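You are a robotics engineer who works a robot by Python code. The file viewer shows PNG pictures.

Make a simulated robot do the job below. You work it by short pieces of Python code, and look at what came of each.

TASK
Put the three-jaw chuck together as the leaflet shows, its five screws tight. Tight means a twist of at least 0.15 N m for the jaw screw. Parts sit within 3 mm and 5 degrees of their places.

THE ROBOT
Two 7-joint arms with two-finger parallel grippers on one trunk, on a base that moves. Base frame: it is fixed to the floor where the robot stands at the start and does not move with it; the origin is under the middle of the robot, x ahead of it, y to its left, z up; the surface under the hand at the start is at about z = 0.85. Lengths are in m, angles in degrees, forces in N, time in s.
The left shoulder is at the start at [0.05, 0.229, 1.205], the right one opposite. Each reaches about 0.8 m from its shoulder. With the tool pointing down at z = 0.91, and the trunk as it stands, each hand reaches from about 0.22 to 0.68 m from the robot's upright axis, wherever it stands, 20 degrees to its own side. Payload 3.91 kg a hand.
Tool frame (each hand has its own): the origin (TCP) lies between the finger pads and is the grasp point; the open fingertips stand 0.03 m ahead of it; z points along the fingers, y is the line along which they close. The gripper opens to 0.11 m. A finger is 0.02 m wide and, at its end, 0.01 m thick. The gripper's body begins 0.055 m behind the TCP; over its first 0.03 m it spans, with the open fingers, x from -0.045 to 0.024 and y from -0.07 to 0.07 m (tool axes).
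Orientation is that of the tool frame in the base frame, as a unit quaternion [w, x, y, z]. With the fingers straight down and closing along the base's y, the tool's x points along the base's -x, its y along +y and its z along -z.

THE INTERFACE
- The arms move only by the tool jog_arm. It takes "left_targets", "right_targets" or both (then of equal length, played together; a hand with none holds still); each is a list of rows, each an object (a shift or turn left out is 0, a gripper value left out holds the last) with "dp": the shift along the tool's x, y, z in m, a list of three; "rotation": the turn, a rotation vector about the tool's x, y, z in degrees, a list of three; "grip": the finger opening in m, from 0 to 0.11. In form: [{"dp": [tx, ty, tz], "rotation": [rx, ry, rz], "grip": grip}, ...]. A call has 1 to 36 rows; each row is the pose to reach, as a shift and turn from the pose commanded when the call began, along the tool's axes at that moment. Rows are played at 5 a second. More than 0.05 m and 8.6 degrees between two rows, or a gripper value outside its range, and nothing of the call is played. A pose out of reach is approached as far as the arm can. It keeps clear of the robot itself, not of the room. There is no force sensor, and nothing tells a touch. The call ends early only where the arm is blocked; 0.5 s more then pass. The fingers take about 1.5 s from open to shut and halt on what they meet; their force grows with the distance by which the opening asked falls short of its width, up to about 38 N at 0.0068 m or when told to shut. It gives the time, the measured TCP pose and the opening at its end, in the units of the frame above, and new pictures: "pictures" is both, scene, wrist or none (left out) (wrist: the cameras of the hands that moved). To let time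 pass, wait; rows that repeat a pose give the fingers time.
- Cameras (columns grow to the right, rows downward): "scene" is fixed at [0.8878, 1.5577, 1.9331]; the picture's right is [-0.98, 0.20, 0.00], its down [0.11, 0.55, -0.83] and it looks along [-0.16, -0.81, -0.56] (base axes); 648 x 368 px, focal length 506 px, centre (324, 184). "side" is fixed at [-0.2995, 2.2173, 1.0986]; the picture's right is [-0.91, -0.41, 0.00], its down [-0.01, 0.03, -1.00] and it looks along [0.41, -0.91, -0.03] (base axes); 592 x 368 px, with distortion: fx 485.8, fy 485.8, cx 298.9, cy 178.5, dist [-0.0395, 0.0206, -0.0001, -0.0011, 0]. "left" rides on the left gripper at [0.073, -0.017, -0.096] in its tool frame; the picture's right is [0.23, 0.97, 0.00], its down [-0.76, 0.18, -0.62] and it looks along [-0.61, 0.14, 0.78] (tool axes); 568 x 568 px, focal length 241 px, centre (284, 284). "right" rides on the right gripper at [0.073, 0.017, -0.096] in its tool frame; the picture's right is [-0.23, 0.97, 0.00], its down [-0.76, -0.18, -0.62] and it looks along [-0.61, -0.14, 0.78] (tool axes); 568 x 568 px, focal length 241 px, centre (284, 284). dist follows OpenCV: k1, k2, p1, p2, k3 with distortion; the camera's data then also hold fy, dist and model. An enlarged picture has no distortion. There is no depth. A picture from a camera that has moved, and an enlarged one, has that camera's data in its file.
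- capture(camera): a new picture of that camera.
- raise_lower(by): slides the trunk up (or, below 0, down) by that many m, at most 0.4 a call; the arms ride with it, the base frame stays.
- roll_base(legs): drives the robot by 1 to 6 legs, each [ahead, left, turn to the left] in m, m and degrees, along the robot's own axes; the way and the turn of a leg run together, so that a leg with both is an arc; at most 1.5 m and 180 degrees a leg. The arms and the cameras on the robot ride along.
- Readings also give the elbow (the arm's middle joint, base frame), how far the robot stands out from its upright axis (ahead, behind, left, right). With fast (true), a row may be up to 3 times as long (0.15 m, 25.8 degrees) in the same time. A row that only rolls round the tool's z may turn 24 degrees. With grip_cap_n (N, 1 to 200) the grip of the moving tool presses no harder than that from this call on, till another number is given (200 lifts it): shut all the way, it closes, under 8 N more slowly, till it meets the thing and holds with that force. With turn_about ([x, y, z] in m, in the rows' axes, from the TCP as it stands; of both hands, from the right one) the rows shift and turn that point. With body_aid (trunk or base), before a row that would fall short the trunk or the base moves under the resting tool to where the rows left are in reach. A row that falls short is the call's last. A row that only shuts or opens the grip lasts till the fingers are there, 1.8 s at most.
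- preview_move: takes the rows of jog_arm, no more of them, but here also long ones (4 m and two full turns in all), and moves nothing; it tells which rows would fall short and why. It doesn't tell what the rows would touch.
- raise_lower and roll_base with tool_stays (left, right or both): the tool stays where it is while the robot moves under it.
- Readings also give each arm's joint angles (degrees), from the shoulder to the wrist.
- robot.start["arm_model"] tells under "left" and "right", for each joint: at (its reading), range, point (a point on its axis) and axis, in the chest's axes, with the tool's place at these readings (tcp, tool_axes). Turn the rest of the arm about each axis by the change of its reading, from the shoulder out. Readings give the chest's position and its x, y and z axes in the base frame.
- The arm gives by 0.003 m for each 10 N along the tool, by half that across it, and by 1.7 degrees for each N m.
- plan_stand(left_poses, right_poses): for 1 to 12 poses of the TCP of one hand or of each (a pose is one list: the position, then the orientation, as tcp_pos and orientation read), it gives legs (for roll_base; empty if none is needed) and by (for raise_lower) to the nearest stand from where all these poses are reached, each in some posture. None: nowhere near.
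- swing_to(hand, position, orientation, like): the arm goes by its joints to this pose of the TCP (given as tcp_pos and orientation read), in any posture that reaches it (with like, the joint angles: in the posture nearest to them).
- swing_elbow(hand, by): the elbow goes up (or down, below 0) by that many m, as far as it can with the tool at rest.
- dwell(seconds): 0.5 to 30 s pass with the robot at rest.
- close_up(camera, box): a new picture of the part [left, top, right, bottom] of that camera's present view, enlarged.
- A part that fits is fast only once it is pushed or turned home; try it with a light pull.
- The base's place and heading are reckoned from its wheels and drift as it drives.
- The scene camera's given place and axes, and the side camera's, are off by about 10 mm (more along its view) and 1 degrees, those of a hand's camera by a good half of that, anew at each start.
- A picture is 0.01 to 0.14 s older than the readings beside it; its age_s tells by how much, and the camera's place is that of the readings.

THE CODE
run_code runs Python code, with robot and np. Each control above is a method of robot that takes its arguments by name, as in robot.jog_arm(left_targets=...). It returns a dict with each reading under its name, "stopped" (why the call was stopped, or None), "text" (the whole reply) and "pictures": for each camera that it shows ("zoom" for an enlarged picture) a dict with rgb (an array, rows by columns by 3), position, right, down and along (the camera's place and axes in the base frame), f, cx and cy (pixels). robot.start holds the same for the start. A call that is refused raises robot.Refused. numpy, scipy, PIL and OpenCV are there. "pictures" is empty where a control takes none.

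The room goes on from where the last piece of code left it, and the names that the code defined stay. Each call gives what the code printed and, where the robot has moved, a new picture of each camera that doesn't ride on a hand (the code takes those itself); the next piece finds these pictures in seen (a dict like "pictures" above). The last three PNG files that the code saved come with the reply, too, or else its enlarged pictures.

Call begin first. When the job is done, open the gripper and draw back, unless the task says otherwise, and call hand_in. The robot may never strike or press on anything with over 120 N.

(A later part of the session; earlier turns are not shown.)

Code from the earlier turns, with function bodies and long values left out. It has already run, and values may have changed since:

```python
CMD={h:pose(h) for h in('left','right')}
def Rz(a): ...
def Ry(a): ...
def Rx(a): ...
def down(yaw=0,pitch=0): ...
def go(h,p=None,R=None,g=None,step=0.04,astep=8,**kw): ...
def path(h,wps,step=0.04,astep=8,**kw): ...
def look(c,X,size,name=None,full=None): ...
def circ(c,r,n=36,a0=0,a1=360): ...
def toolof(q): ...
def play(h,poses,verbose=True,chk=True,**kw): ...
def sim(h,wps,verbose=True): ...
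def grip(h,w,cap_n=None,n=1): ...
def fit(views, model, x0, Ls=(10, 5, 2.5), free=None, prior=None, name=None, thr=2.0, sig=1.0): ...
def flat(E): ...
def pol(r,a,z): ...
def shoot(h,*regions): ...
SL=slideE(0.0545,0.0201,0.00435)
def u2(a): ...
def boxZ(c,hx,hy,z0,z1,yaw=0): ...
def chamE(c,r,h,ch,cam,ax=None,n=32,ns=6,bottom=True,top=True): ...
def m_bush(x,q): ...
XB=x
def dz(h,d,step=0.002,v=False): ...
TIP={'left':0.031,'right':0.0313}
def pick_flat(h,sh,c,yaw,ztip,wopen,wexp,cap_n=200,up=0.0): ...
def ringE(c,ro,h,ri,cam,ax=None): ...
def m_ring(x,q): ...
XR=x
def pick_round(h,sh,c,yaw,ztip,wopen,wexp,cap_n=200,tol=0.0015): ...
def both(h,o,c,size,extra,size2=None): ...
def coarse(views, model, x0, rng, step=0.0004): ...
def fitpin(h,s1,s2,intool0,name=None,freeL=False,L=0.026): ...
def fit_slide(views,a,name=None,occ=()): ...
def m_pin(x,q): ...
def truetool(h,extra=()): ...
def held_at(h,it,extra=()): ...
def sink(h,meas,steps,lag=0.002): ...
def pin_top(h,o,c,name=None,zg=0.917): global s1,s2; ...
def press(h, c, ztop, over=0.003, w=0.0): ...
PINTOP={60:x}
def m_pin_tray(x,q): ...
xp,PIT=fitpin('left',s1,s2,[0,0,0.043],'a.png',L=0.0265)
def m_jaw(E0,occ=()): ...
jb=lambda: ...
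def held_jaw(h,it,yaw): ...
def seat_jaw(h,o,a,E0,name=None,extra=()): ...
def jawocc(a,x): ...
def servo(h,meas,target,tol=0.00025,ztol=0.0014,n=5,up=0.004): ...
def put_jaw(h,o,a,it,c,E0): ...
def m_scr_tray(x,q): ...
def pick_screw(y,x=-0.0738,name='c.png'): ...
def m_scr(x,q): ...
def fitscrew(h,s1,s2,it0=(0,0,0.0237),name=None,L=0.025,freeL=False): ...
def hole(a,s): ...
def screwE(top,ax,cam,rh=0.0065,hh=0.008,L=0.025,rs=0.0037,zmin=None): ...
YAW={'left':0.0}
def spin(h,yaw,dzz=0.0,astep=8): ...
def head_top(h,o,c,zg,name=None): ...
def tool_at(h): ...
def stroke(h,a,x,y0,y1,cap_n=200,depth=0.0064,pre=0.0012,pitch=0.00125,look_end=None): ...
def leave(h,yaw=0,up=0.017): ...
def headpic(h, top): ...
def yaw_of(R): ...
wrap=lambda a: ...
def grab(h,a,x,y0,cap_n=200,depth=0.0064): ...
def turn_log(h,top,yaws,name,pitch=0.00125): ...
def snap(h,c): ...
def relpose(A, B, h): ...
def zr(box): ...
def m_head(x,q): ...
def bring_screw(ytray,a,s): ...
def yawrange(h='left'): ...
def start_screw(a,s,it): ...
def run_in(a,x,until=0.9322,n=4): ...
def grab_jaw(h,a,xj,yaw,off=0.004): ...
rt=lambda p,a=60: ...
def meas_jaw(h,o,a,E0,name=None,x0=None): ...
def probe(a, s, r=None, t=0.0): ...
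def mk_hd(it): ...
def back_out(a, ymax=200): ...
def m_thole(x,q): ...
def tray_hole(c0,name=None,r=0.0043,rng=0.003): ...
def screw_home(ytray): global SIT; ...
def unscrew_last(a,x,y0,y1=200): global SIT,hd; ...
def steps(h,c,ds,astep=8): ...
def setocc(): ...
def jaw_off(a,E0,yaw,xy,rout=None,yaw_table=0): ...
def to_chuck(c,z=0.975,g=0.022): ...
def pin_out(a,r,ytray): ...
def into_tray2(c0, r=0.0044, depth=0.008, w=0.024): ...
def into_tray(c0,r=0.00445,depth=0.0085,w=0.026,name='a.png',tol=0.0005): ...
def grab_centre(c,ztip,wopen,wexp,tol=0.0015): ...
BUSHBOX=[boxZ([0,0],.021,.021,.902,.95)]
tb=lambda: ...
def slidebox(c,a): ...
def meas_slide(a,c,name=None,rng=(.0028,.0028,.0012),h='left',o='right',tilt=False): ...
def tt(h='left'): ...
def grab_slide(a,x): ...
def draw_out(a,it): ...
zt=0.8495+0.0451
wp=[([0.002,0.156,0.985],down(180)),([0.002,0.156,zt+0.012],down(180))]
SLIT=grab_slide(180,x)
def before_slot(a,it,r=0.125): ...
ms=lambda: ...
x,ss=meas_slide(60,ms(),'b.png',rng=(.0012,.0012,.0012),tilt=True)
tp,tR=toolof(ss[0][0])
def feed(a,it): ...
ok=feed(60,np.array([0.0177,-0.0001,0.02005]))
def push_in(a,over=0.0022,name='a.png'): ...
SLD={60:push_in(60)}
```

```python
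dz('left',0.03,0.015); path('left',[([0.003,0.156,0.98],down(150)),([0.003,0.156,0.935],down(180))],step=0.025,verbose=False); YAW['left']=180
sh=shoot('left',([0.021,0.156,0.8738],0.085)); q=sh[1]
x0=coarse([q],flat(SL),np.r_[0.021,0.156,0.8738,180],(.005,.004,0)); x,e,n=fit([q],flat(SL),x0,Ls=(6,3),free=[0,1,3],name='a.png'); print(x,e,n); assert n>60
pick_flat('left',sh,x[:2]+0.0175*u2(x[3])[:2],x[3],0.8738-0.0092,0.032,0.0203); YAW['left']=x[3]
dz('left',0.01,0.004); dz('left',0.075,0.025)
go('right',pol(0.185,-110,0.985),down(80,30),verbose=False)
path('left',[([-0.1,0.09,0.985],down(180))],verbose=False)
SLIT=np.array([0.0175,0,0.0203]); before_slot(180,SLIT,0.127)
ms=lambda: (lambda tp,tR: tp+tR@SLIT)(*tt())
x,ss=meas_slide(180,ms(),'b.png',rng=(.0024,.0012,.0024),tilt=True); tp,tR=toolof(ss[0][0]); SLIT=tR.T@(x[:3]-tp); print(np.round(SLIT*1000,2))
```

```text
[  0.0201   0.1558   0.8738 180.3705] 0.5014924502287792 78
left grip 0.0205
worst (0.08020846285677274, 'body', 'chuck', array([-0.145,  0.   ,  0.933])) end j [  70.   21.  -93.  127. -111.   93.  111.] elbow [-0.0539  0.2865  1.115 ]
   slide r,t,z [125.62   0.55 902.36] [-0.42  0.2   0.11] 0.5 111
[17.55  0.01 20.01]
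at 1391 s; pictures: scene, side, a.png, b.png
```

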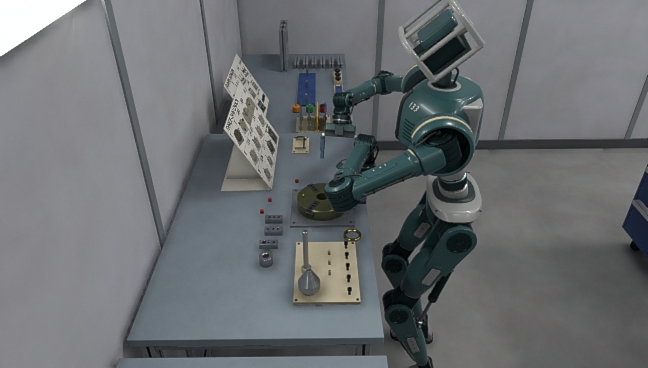

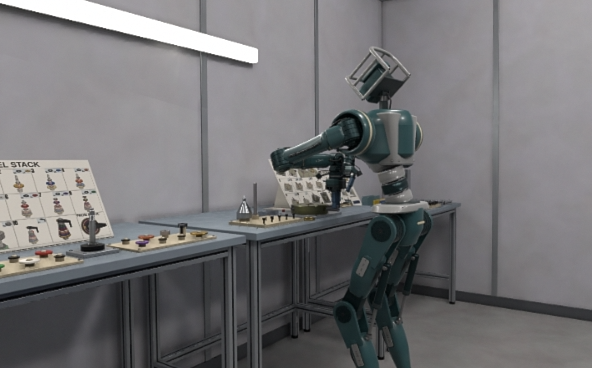

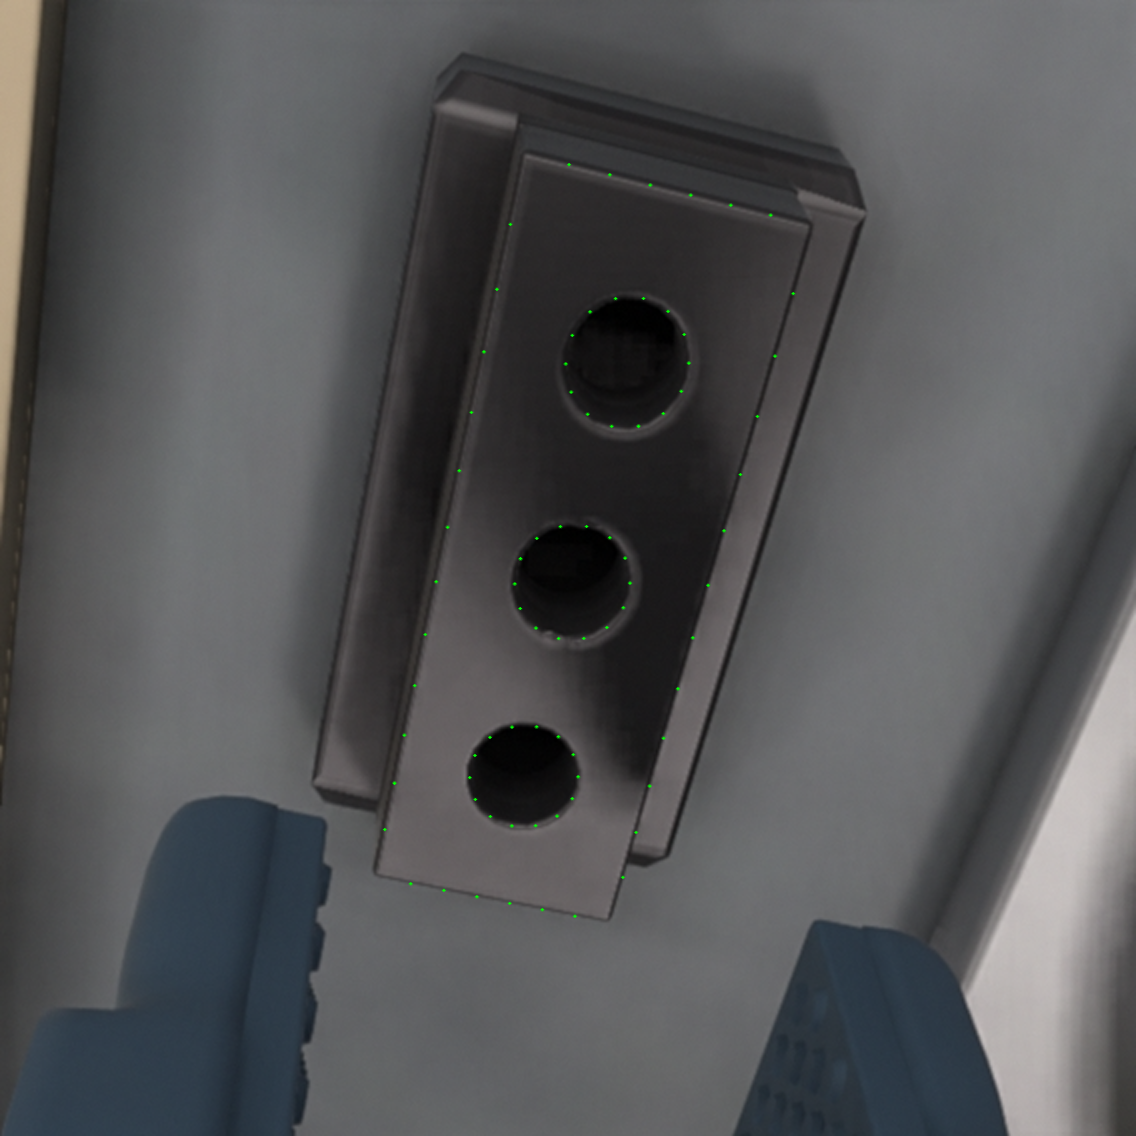

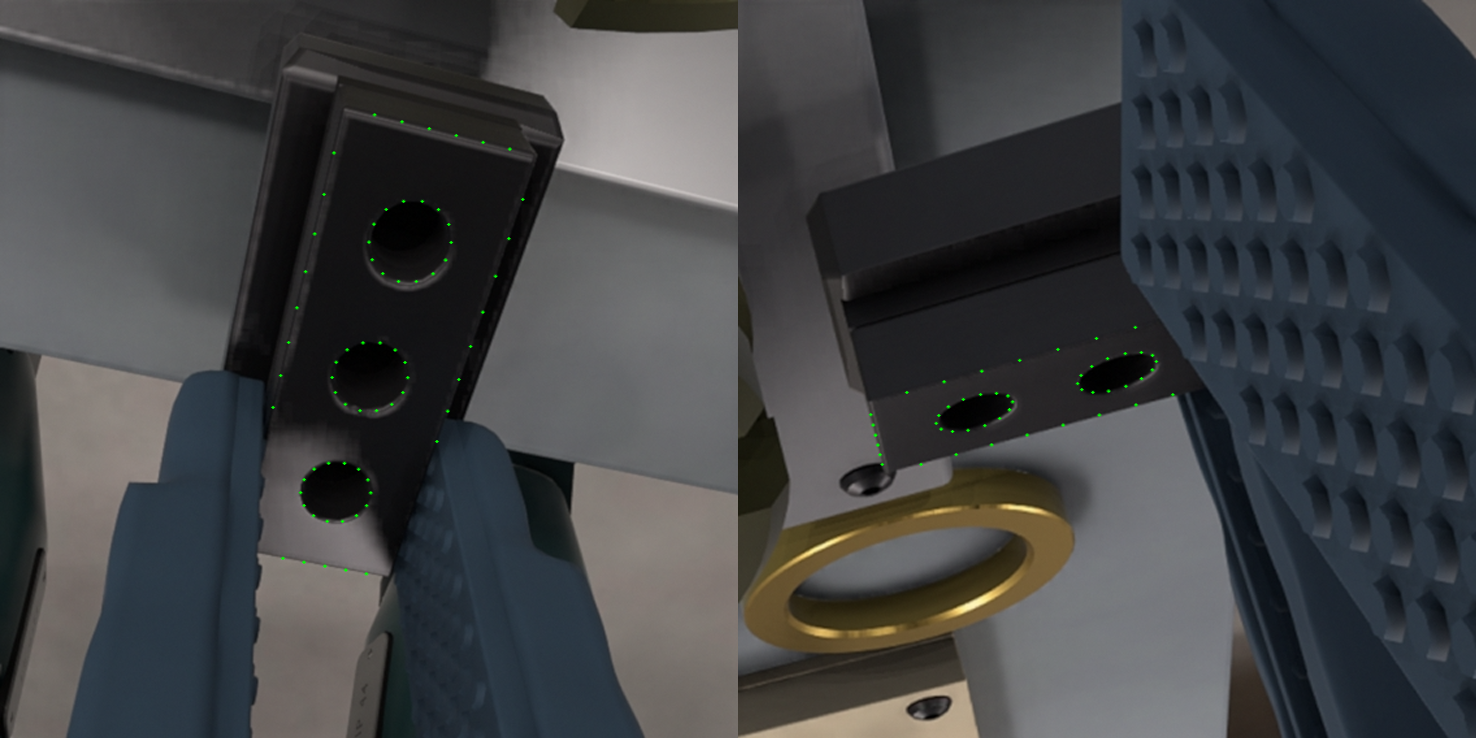

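```python
ok=feed(180,SLIT); print(ok)
if ok: SLD[180]=push_in(180)
```

```text
at [125.63   0.56 902.33]
   at [117.65  -0.11 902.86]
   in [115.11  -0.1  902.5 ] lag 0.46
   in [112.82  -0.13 902.86] lag 0.17
   in [110.73  -0.14 903.03] lag 0.08
   in [106.8   -0.06 902.84] lag 0.14
   in [101.13  -0.44 903.11] lag 1.48
   in [ 92.21  -0.41 903.26] lag 0.56
   in [ 83.96  -0.42 903.09] lag 0.31
True
left grip 0.0326
left grip 0.0001
   tool [128.84   0.54 924.79]
   tool [103.37   1.28 923.97]
   tool [ 99.31   1.42 923.33]
   slide r,t,z [ 62.67   0.17 902.78] [0.38 0.   0.  ] 0.44 151
at 1407 s; pictures: scene, side, a.png
```

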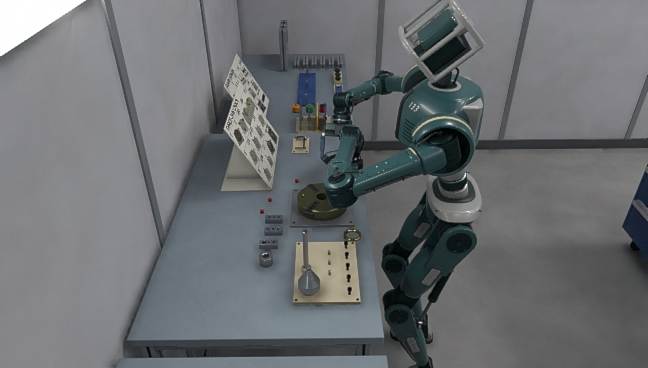

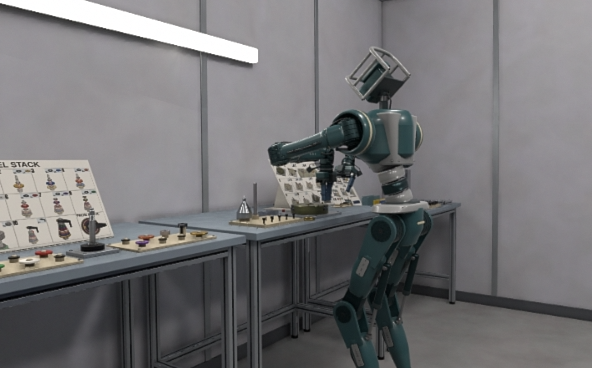

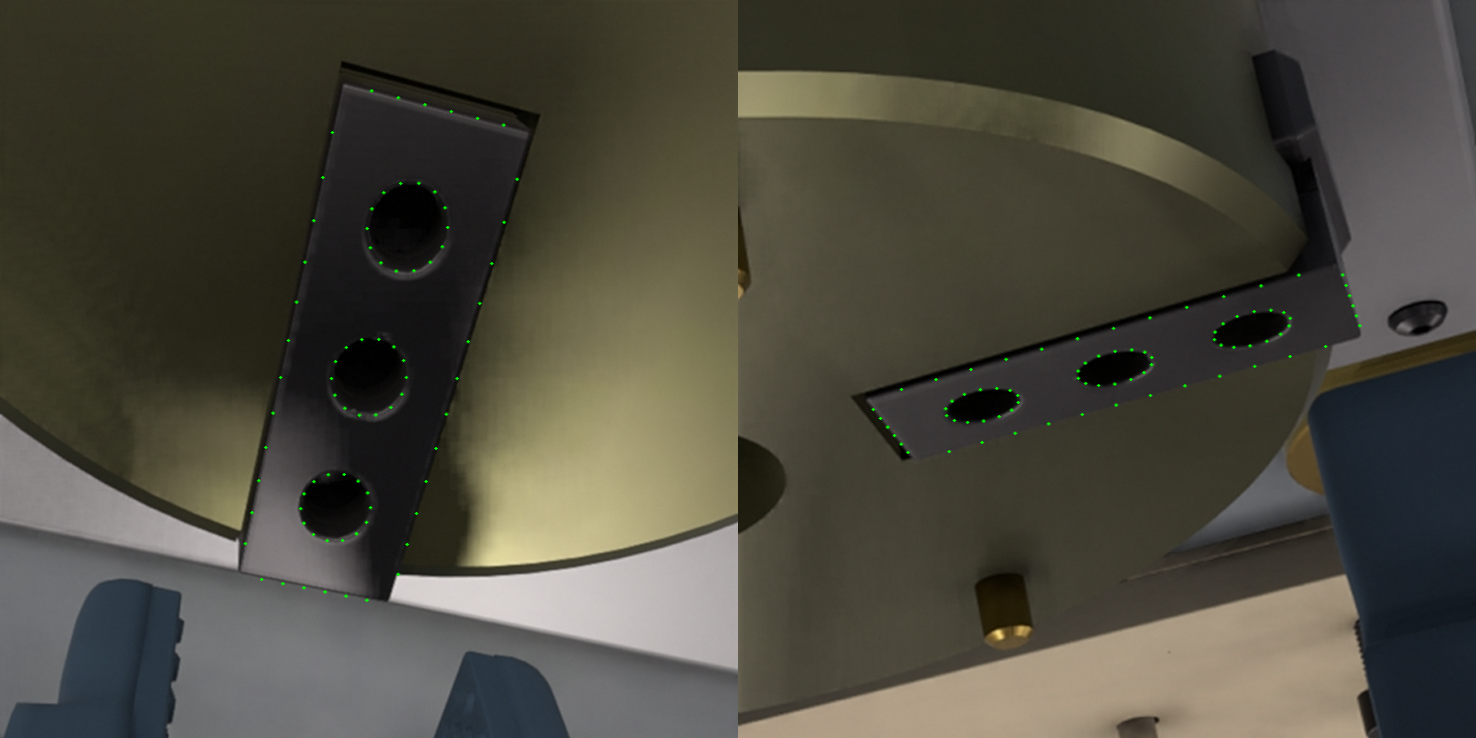

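```python
dz('left',0.03,0.015); go('right',pol(0.19,-105,0.985),down(-280,31),verbose=False)
path('left',[(pol(0.03,-60,0.985),down(90)),(pol(0.0627,-60,0.965),down(0))],step=0.025,verbose=False); YAW['left']=0
SLD[-60]=meas_slide(-60,pol(0.0627,-60,0.9026),'d.png')[0]
wp=[([0.05,0.0,1.0],down(0),0.058),([0.172,0.2,1.0],down(0)),([0.175,0.285,0.99],down(0)),([0.177,0.285,0.935],down(0))]; print(sim('left',wp)); path('left',wp,step=0.03,verbose=False)
sh=shoot('left',([0.175,0.285,0.875],0.085)); q=sh[1]
def m_bt(x,q):
    E,V=chamE(x[:3],XB[3],XB[4],0.0006,q['position']); e=circ(x[:3],XB[5],24); return np.vstack([E,e]),np.r_[V,np.ones(24,bool)]
x0=coarse([q],m_bt,[0.175,0.285,0.8813],(.004,.004,0)); x,e,n=fit([q],m_bt,x0,Ls=(6,3),free=[0,1],name='a.png'); print(x,e,n); assert n>60
pick_round('left',sh,x[:2],0,0.8813-0.0055,0.056,0.0412); dz('left',0.01,0.004); dz('left',0.07,0.025)
go('right',pol(0.175,-100,0.985),down(-280,32),verbose=False)
wp=[([0.172,0.2,1.01],down(0)),([0.0,0.0,1.0],down(0)),([0,0,0.975],down(0))]; path('left',wp,step=0.025,verbose=False); go('left',[0,0,0.966],None,step=0.004,verbose=False)
s1,s2=both('left','right',[0,0,0.922],0.085,BUSHBOX); tp,tR=toolof(s1[0])
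x0=coarse([s1[1],s2[1]],m_bush,np.r_[tp+tR@[0,0,0.024],XB[3:6],0,0],(.002,.0008,.0024))
xb,e,n=fit([s1[1],s2[1]],m_bush,x0,Ls=(6,3,2),free=[0,1,2,6,7],prior=np.array([.002,.002,.002,.0003,.002,.0005,1,1]),name='b.png')
BIT=tR.T@(xb[:3]+Rx(xb[6])@Ry(xb[7])@[0,0,-0.0316]-tp); print(np.round(xb*1000,2),e,n,np.round(BIT*1000,2))
```

```text
slide r,t,z [ 62.69   0.4  902.61] [-0.07  0.    0.  ] 0.44 147
worst (0.05369273008902003, 'cam', 'rod', array([0.177, 0.285, 0.935])) end j [  81.   45.  -91.   68.  -93.   80. -152.] elbow [-0.0937  0.405   1.1769]
(0.05369273008902003, 'cam', 'rod', array([0.177, 0.285, 0.935]))
[0.1761 0.2843 0.8813] 0.4164130676845837 95
left grip 0.0412
[  0.22   0.11 940.54  20.82  31.45  11.16 111.81 -30.52] 0.3751278636310327 138 [-0.14 -0.02 56.07]
at 1428 s; pictures: scene, side, d.png, a.png, b.png
```

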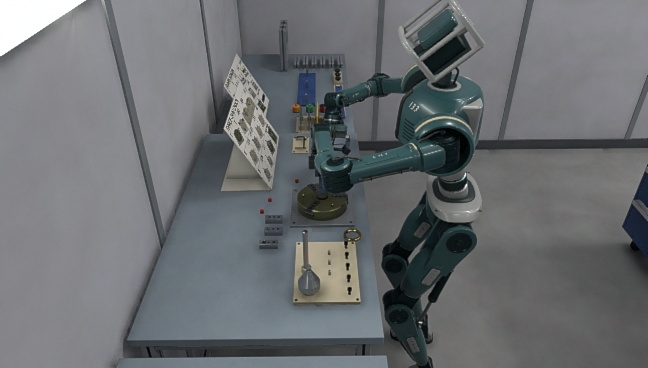

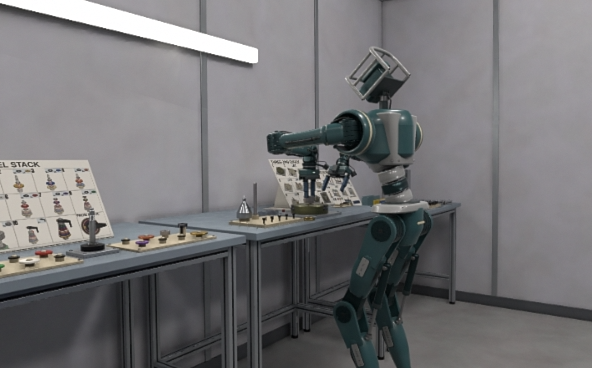

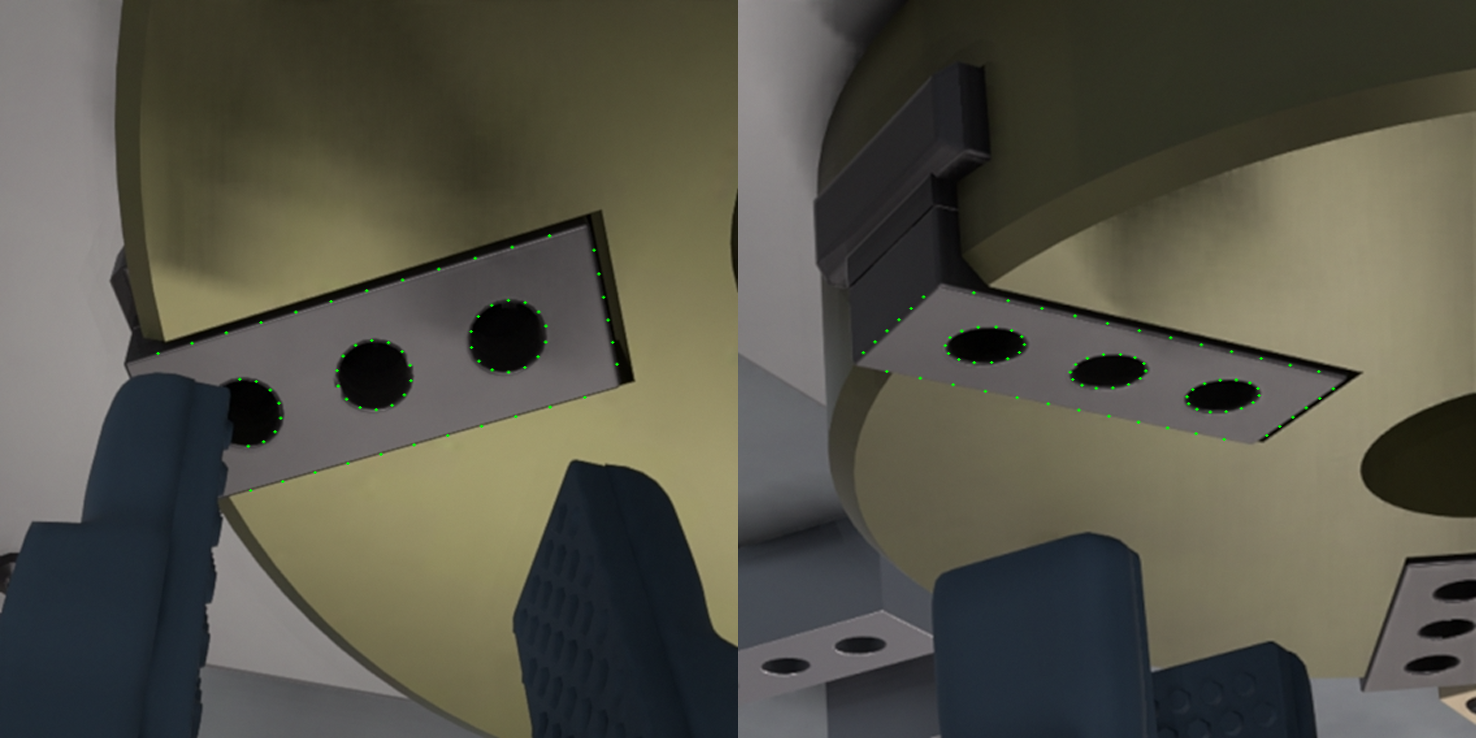

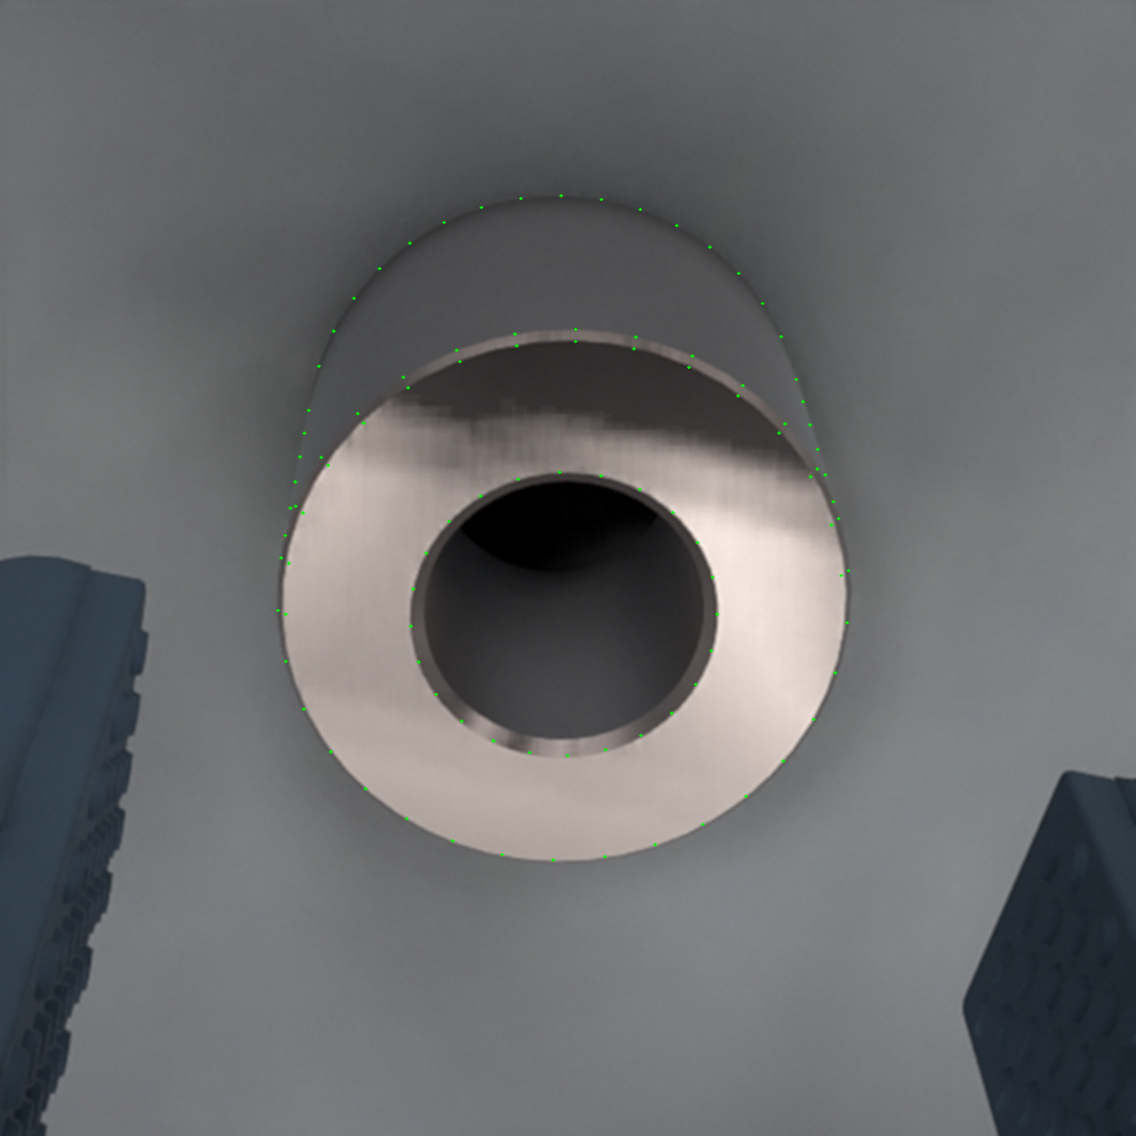

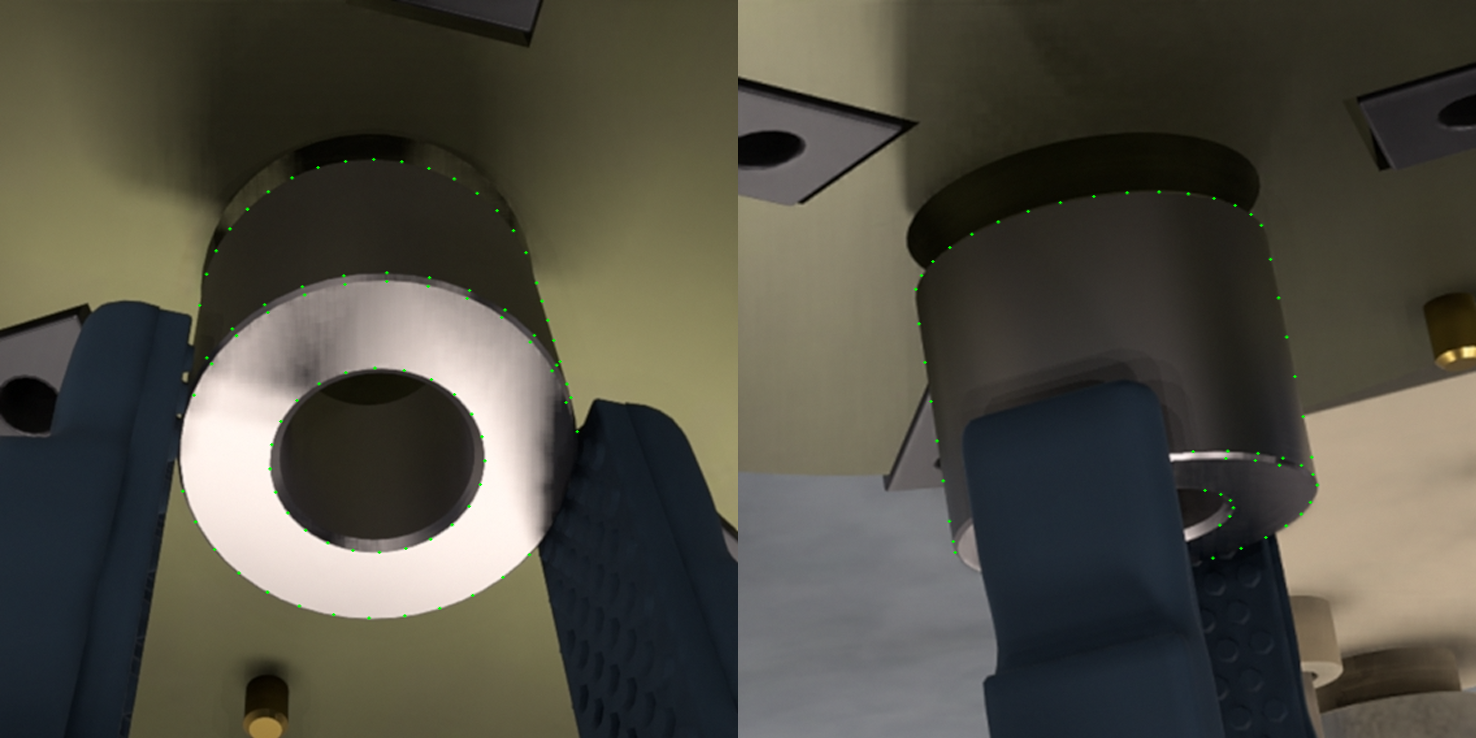

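```python
ms=held_at('left',BIT,BUSHBOX)
ok=servo('left',ms,[0,0,0.9045],tol=0.0004,n=9); print(ok)
if ok: ok=sink('left',ms,[0.004,0.003,0.005,0.005,0.005],lag=0.0022); print(ok)
if ok:
    z=ms()[2]; dz('left',-(z-0.8783)-0.002); print(np.round(ms()*1000,2)); dz('left',0.0015); grip('left',0.056,None,2); dz('left',0.025,0.008)
    s1,s2=both('left','right',[0,0,0.908],0.075,[boxZ([0,0],.018,.018,.902,.910)])
    x0=coarse([s1[1],s2[1]],m_bush,np.r_[0,0,0.910,XB[3:6],0,0],(.0012,.0012,.002))
    xb,e,n=fit([s1[1],s2[1]],m_bush,x0,Ls=(5,3),free=[0,1,2],name='b.png'); print(np.round(xb[:3]*1000,2),e,n)
```

```text
off mm [0.24 0.18 4.44]
   off mm [ 0.6   0.02 -0.83]
   off mm [-0.05  0.31  0.71]
True
   at [ -0.35   0.28 901.4 ] lag 0.19
   at [ -0.11  -0.2  897.73] lag -0.48
   at [ -0.33   0.12 894.  ] lag 0.8
   at [ -0.34   0.21 888.51] lag 0.3
   at [ -0.31   0.12 884.19] lag 0.98
True
[ -0.29   0.09 878.27]
left grip 0.0562
[ -0.39   0.05 909.9 ] 0.36481660152298945 119
at 1438 s; pictures: scene, side, b.png
```

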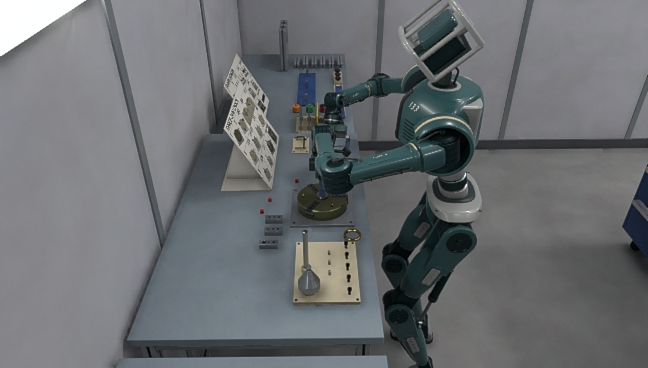

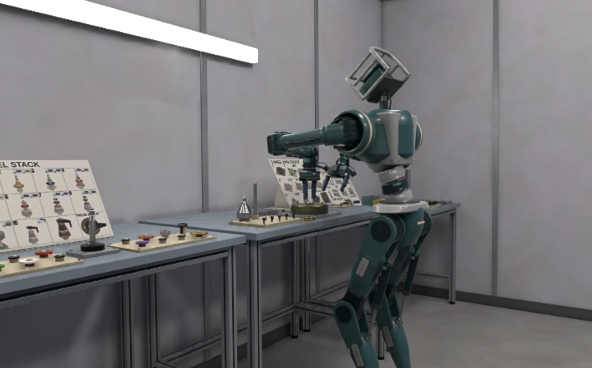

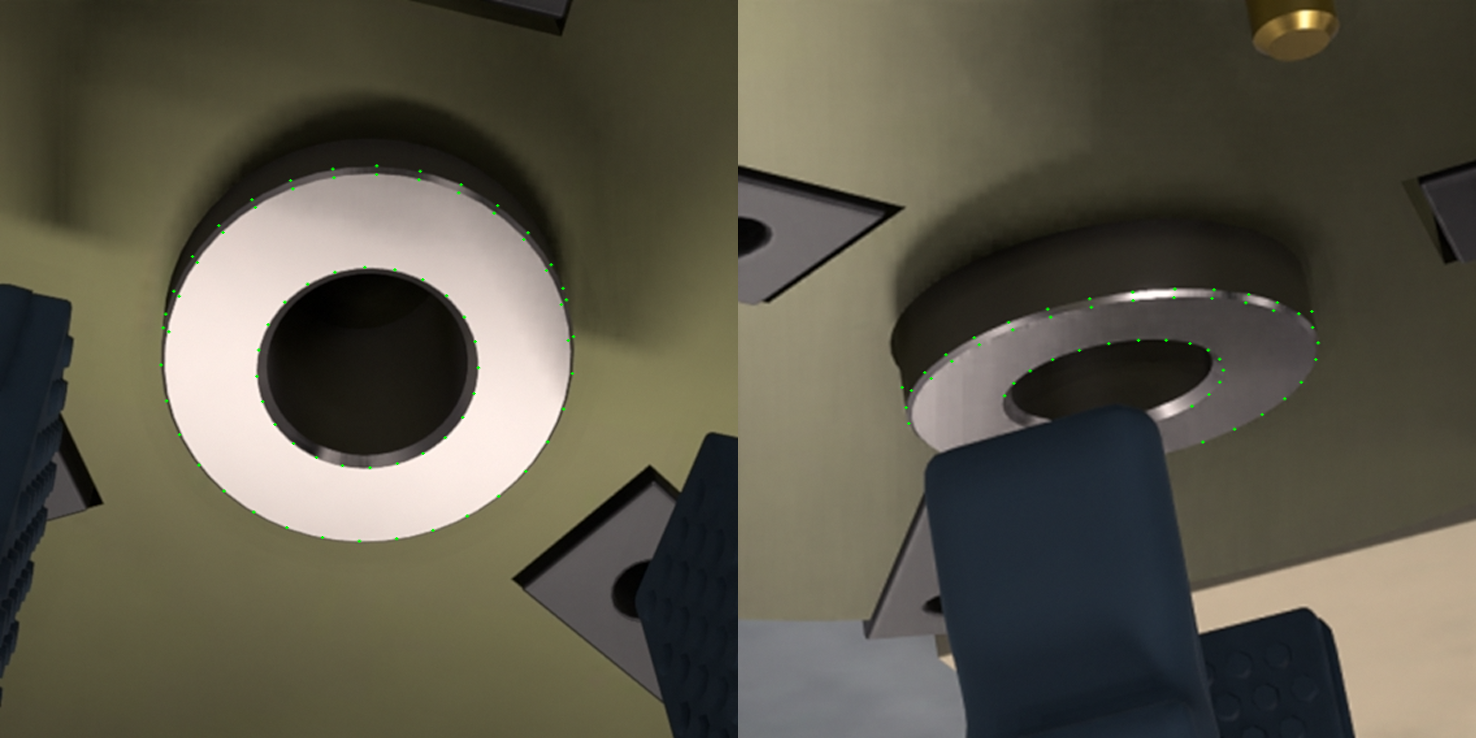

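```python
dz('left',0.03,0.015); path('left',[([-0.05,0.1,0.99],down(60),0.074),([-0.1,0.158,0.97],down(90)),([-0.1,0.158,0.915],down(90))],step=0.025,verbose=False); YAW['left']=90
sh=shoot('left',([-0.1,0.157,0.855],0.1)); q=sh[1]
m_rt=lambda x,q: ringE(x[:3],XR[3],XR[4],XR[5],q['position'])
x0=coarse([q],m_rt,[-0.1,0.157,0.8573],(.004,.004,0)); x,e,n=fit([q],m_rt,x0,Ls=(6,3),free=[0,1],name='a.png'); print(x,e,n); assert n>60
pick_round('left',sh,x[:2],90,0.8530,0.072,0.0577); dz('left',0.01,0.004); dz('left',0.08,0.025)
path('left',[([0,0,0.985],down(0)),([0,0,0.96],down(0))],step=0.025,verbose=False); YAW['left']=0; go('left',[0,0,0.949],None,step=0.004,verbose=False)
RB=[boxZ([0,0],.028,.028,.902,.925),boxZ([0,0],.021,.021,.902,.925,45)]
s1,s2=both('left','right',[0,0,0.914],0.09,RB); tp,tR=toolof(s1[0])
x0=coarse([s1[1],s2[1]],m_ring,np.r_[tp+tR@[0,0,0.0255],XR[3:6],0,0],(.002,.0008,.0024))
xr,e,n=fit([s1[1],s2[1]],m_ring,x0,Ls=(5,3,2),free=[0,1,2,6,7],prior=np.array([.002,.002,.002,.0003,.002,.0005,1,1]),name='b.png')
RIT=tR.T@(xr[:3]-[0,0,0.0077]-tp); print(np.round(xr*1000,2),e,n,np.round(RIT*1000,2))
```

```text
[-0.0988  0.1562  0.8573] 0.19762884586328433 79
left grip 0.0575
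[ -0.48   0.12 921.54  29.2    7.45  22.03 349.17  13.1 ] 0.20514444714337304 148 [ 0.13 -0.   35.14]
at 1451 s; pictures: scene, side, a.png, b.png
```

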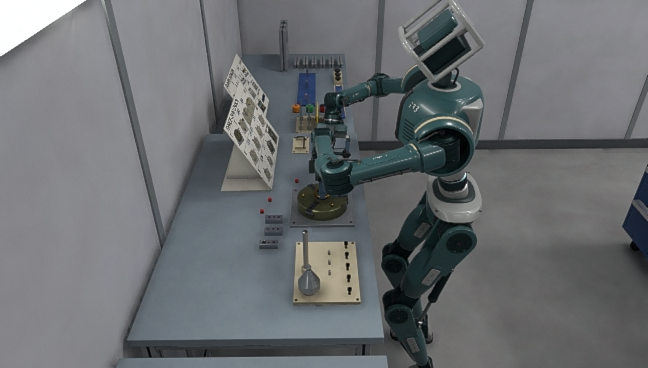

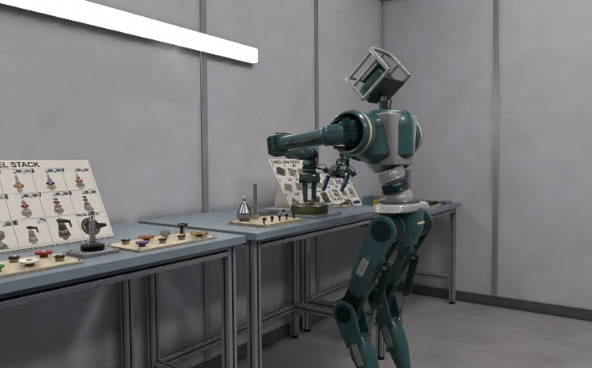

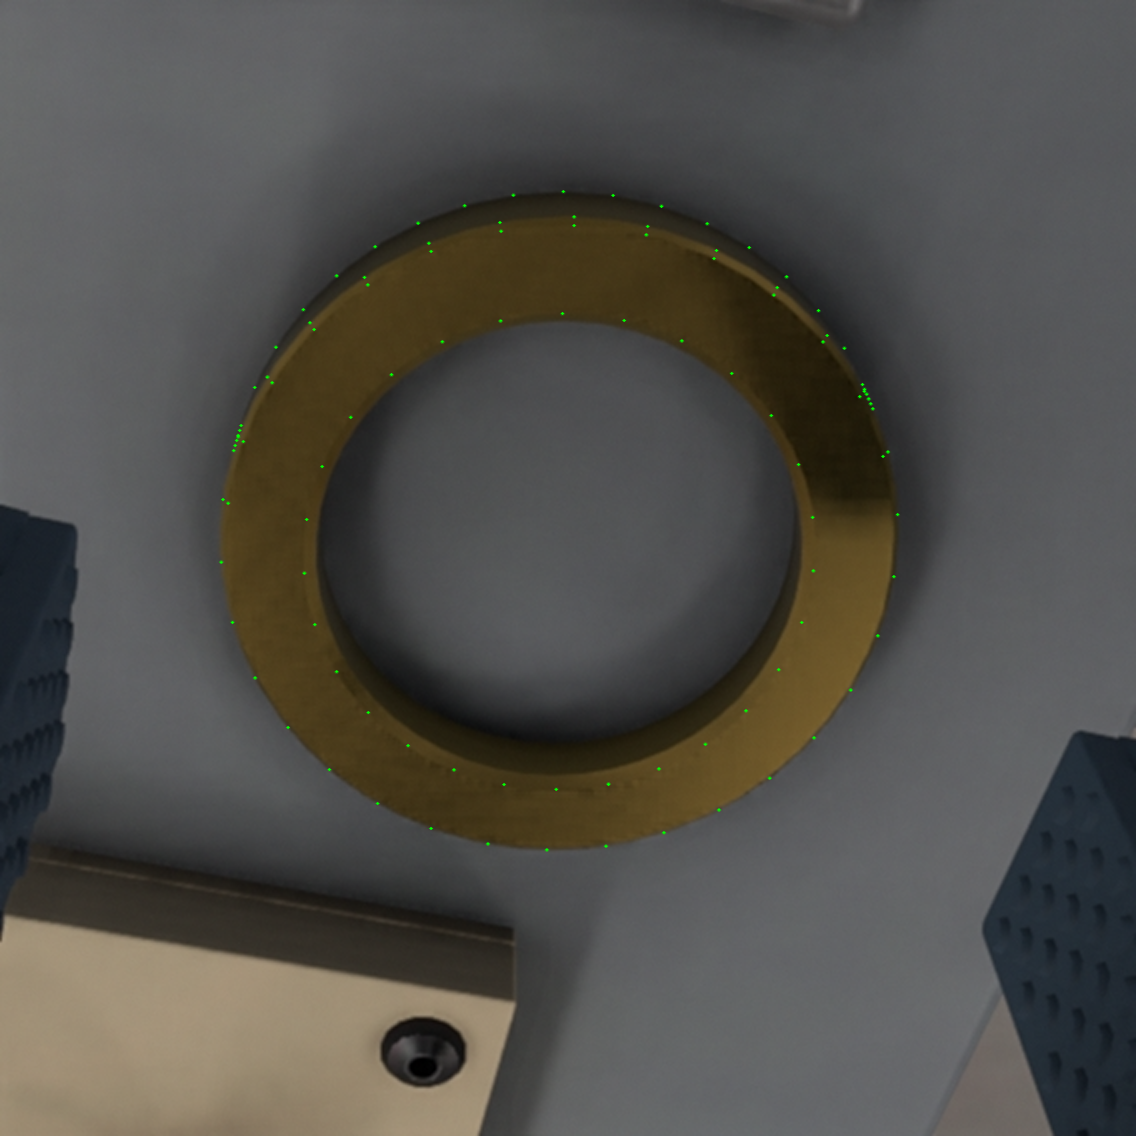

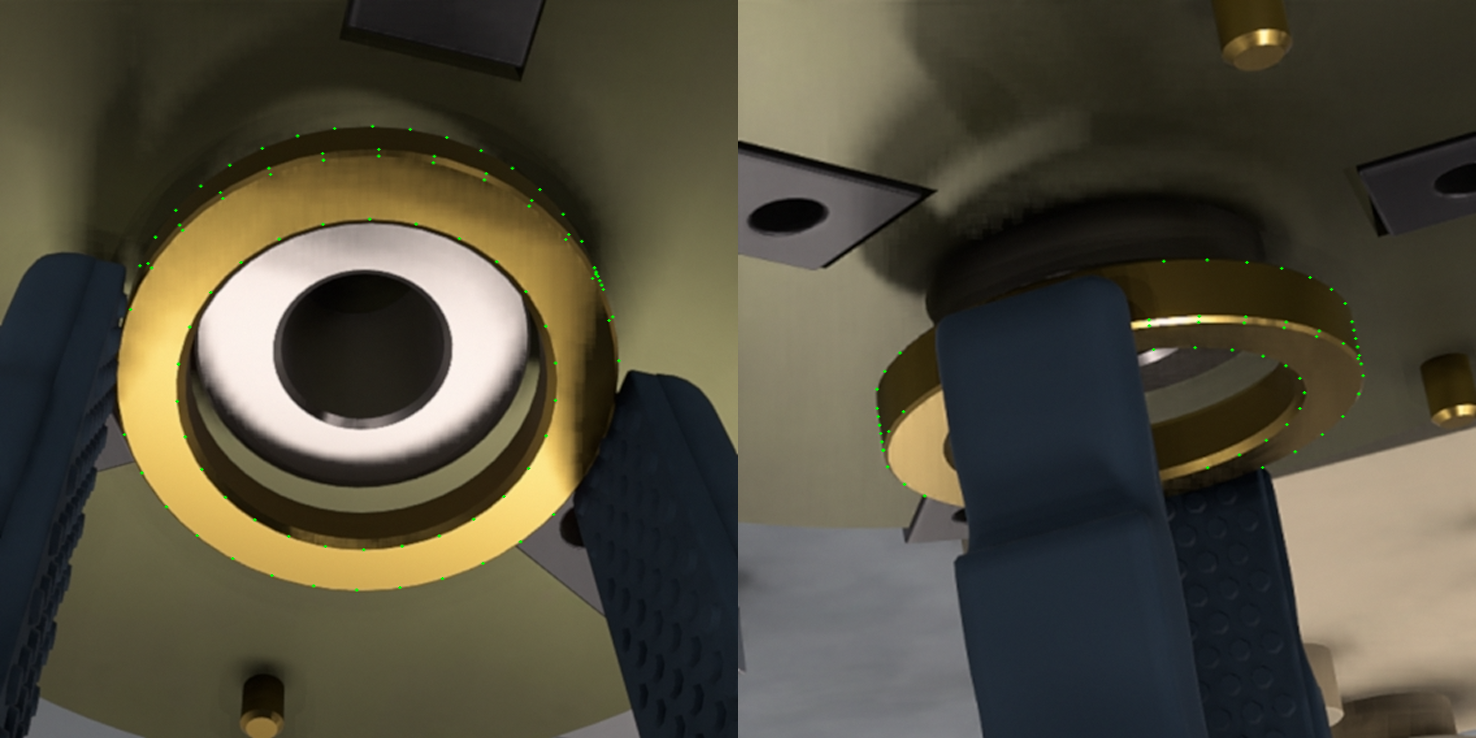

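```python
ms=held_at('left',RIT,RB)
ok=servo('left',ms,[xb[0],xb[1],0.9128],tol=0.0005,n=8); print(ok)
if ok: ok=sink('left',ms,[0.004,0.004],lag=0.0022); print(ok)
if ok:
    z=ms()[2]; dz('left',-(z-0.9022)-0.0012); print(np.round(ms()*1000,2)); dz('left',0.001); grip('left',0.072,None,2); dz('left',0.025,0.008)
    RINGOCC=[boxZ([0,0],0.029,0.0122,0.902,0.9102,y) for y in(0,45,90,135)]; setocc()
    s1,s2=both('left','right',[0,0,0.908],0.085,[])
    x0=coarse([s1[1],s2[1]],m_ring,np.r_[0,0,0.910,XR[3:6],0,0],(.0012,.0012,.002))
    xr,e,n=fit([s1[1],s2[1]],m_ring,x0,Ls=(5,3),free=[0,1,2,6,7],name='a.png'); print(np.round(xr*1000,2),e,n)
```

```text
off mm [-0.1   0.08  1.03]
True
   at [ -1.26   0.31 909.52] lag -0.3
   at [ -0.8    0.26 905.23] lag -0.59
True
[ -0.56  -0.45 902.28]
left grip 0.0715
[ -0.6   -0.45 909.93  29.2    7.45  22.03  74.37  86.5 ] 0.2725603771505226 166
at 1456 s; pictures: scene, side, a.png
```

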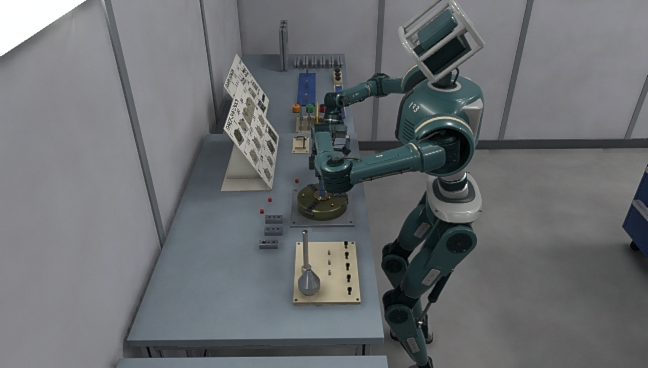

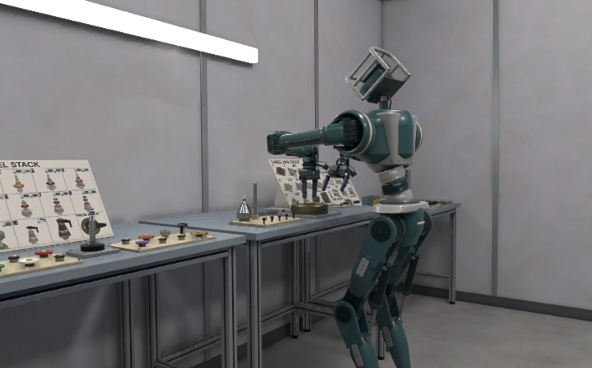

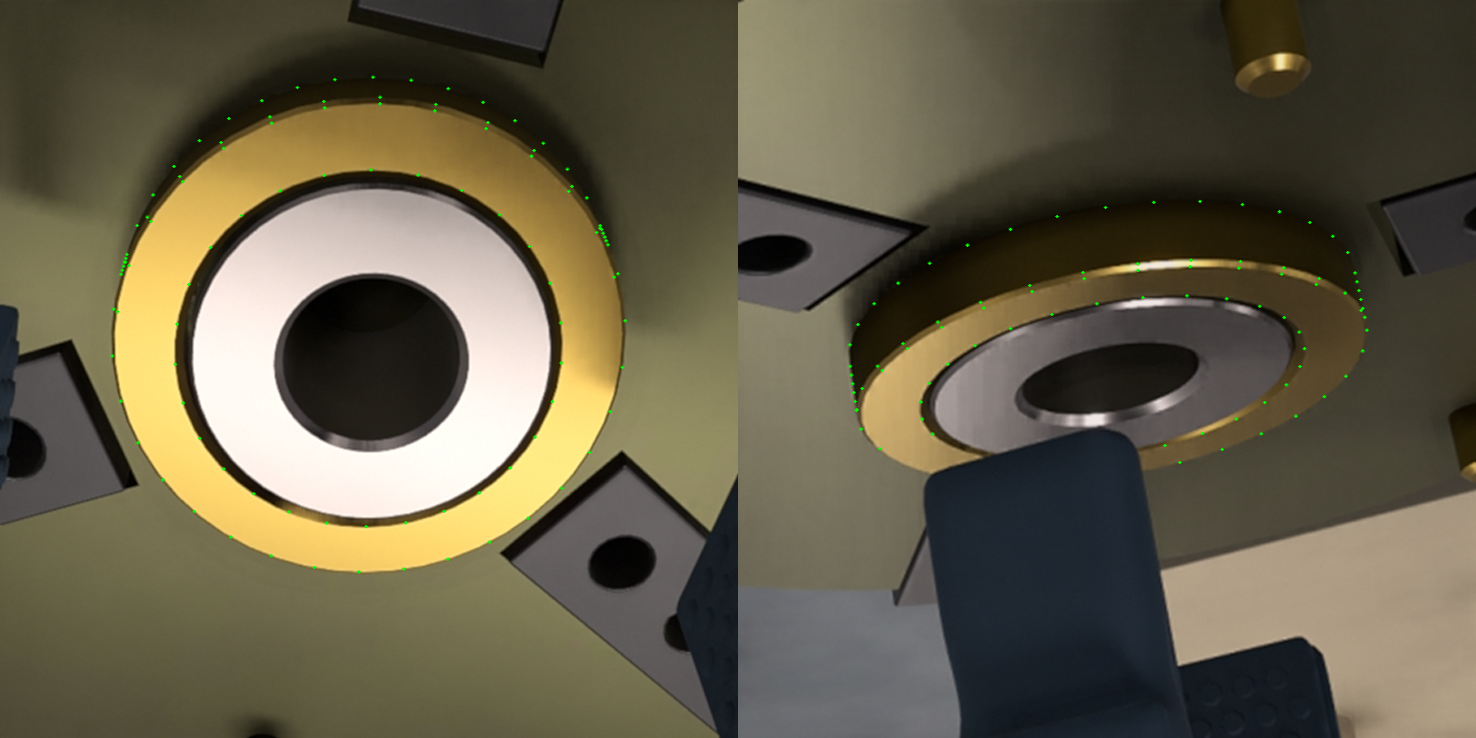

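```python
OBS={60:(pol(0.16,-100,0.99),down(-280,33)),180:(pol(0.175,-108,0.985),down(-280,30)),-60:(pol(0.21,-108,0.99),down(-280,30))}
PINBOX=[]
def do_pin(y,a):
    global PIT
    spin('left',0,astep=20); p=CMD['left'][0]
    wp=[(p*[1,1,0]+[0,0,1.0],down(0)),([-0.045,0.18,1.0],down(0),0.024),([-0.035,y,0.99],down(0)),([-0.02,y,0.925],down(0))]; w=sim('left',wp,False); assert w[0]>0.012
    path('left',wp,step=0.03,verbose=False); go('right',*OBS[a],verbose=False)
    sh=shoot('left',([-0.0195,y,0.872],0.05))
    x0=coarse([sh[1]],m_pin_tray,[-0.0195,y,0.879,0.0039],(.004,.004,0),0.0003)
    x,e,n=fit([sh[1]],m_pin_tray,x0,Ls=(4,2.5),free=[0,1],name='d.png'); print('   tray pin',np.round(x[:2]*1000,2),round(e,2),n); assert n>25
    pick_round('left',sh,x[:2],0,0.865,0.024,0.0065); dz('left',0.016,0.004); dz('left',0.05,0.02)
    c=pol(0.0626,a,0.9026)
    path('left',[([-0.04,y-0.03,0.99],down(0)),([-0.04,0.12,0.99],down(0)),(c+[0,0,0.08],down(0))],step=0.03,verbose=False); go('left',c+[0,0,0.053],step=0.01,verbose=False)
    s1,s2=both('left','right',c+[0,0,0.008],0.075,PINBOX)
    xp,PIT=fitpin('left',s1,s2,[0,0,0.043],'c.png',L=0.0265)
    xs=fit_slide([s1[1],s2[1]],a,None,[boxZ(xp[:2],0.004,0.004,xp[2],xp[2]+0.026)]); SLD[a]=xs
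    ms=held_at('left',PIT,PINBOX)
    assert servo('left',ms,[xs[0],xs[1],0.9052],tol=0.0005,n=9)
    assert sink('left',ms,[0.004,0.004,0.003])
    grip('left',0.03,None,2); dz('left',0.025,0.008)
    x=pin_top('left','right',xs,None,zg=0.919); press('left',x[:2],x[2]); grip('left',0.03,None,2)
    x=pin_top('left','right',xs,'b.png',zg=0.919); PINTOP[a]=x; PINBOX.append(boxZ(x[:2],0.004,0.004,0.902,0.919)); print('   r,t',rt(x[:3],a))
do_pin(0.260,60)
```

```text
worst (0.04358342771280978, 'body', 'rod', array([-0.02 ,  0.26 ,  0.925])) end j [  78.   70.  -97.  120. -103.   77. -123.] elbow [-0.1954  0.4927  1.1892]
   tray pin [-19.76 260.23] 0.94 37
left grip 0.0064
   pin [ 28.89  53.06 912.82] [-0.7 -0.1] 26.5 0.54 38 in tool [ 0.82 -0.09 42.66]
   slide [ 62.81  -0.39 902.64] 0.34 0.55 104
   off mm [-2.85 -1.13  7.58]
   off mm [0.23 0.34 0.33]
   at [ 32.7   53.89 901.99] lag 0.47
   at [ 32.12  53.9  901.31] lag 3.79
Traceback (most recent call last):
  File "code212", line 23, in <module>
    do_pin(0.260,60)
    ~~~~~~^^^^^^^^^^
  File "code212", line 19, in do_pin
    assert sink('left',ms,[0.004,0.004,0.003])
           ~~~~^^^^^^^^^^^^^^^^^^^^^^^^^^^^^^^
AssertionError
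at 1471 s; pictures: scene, side, d.png, c.png
```

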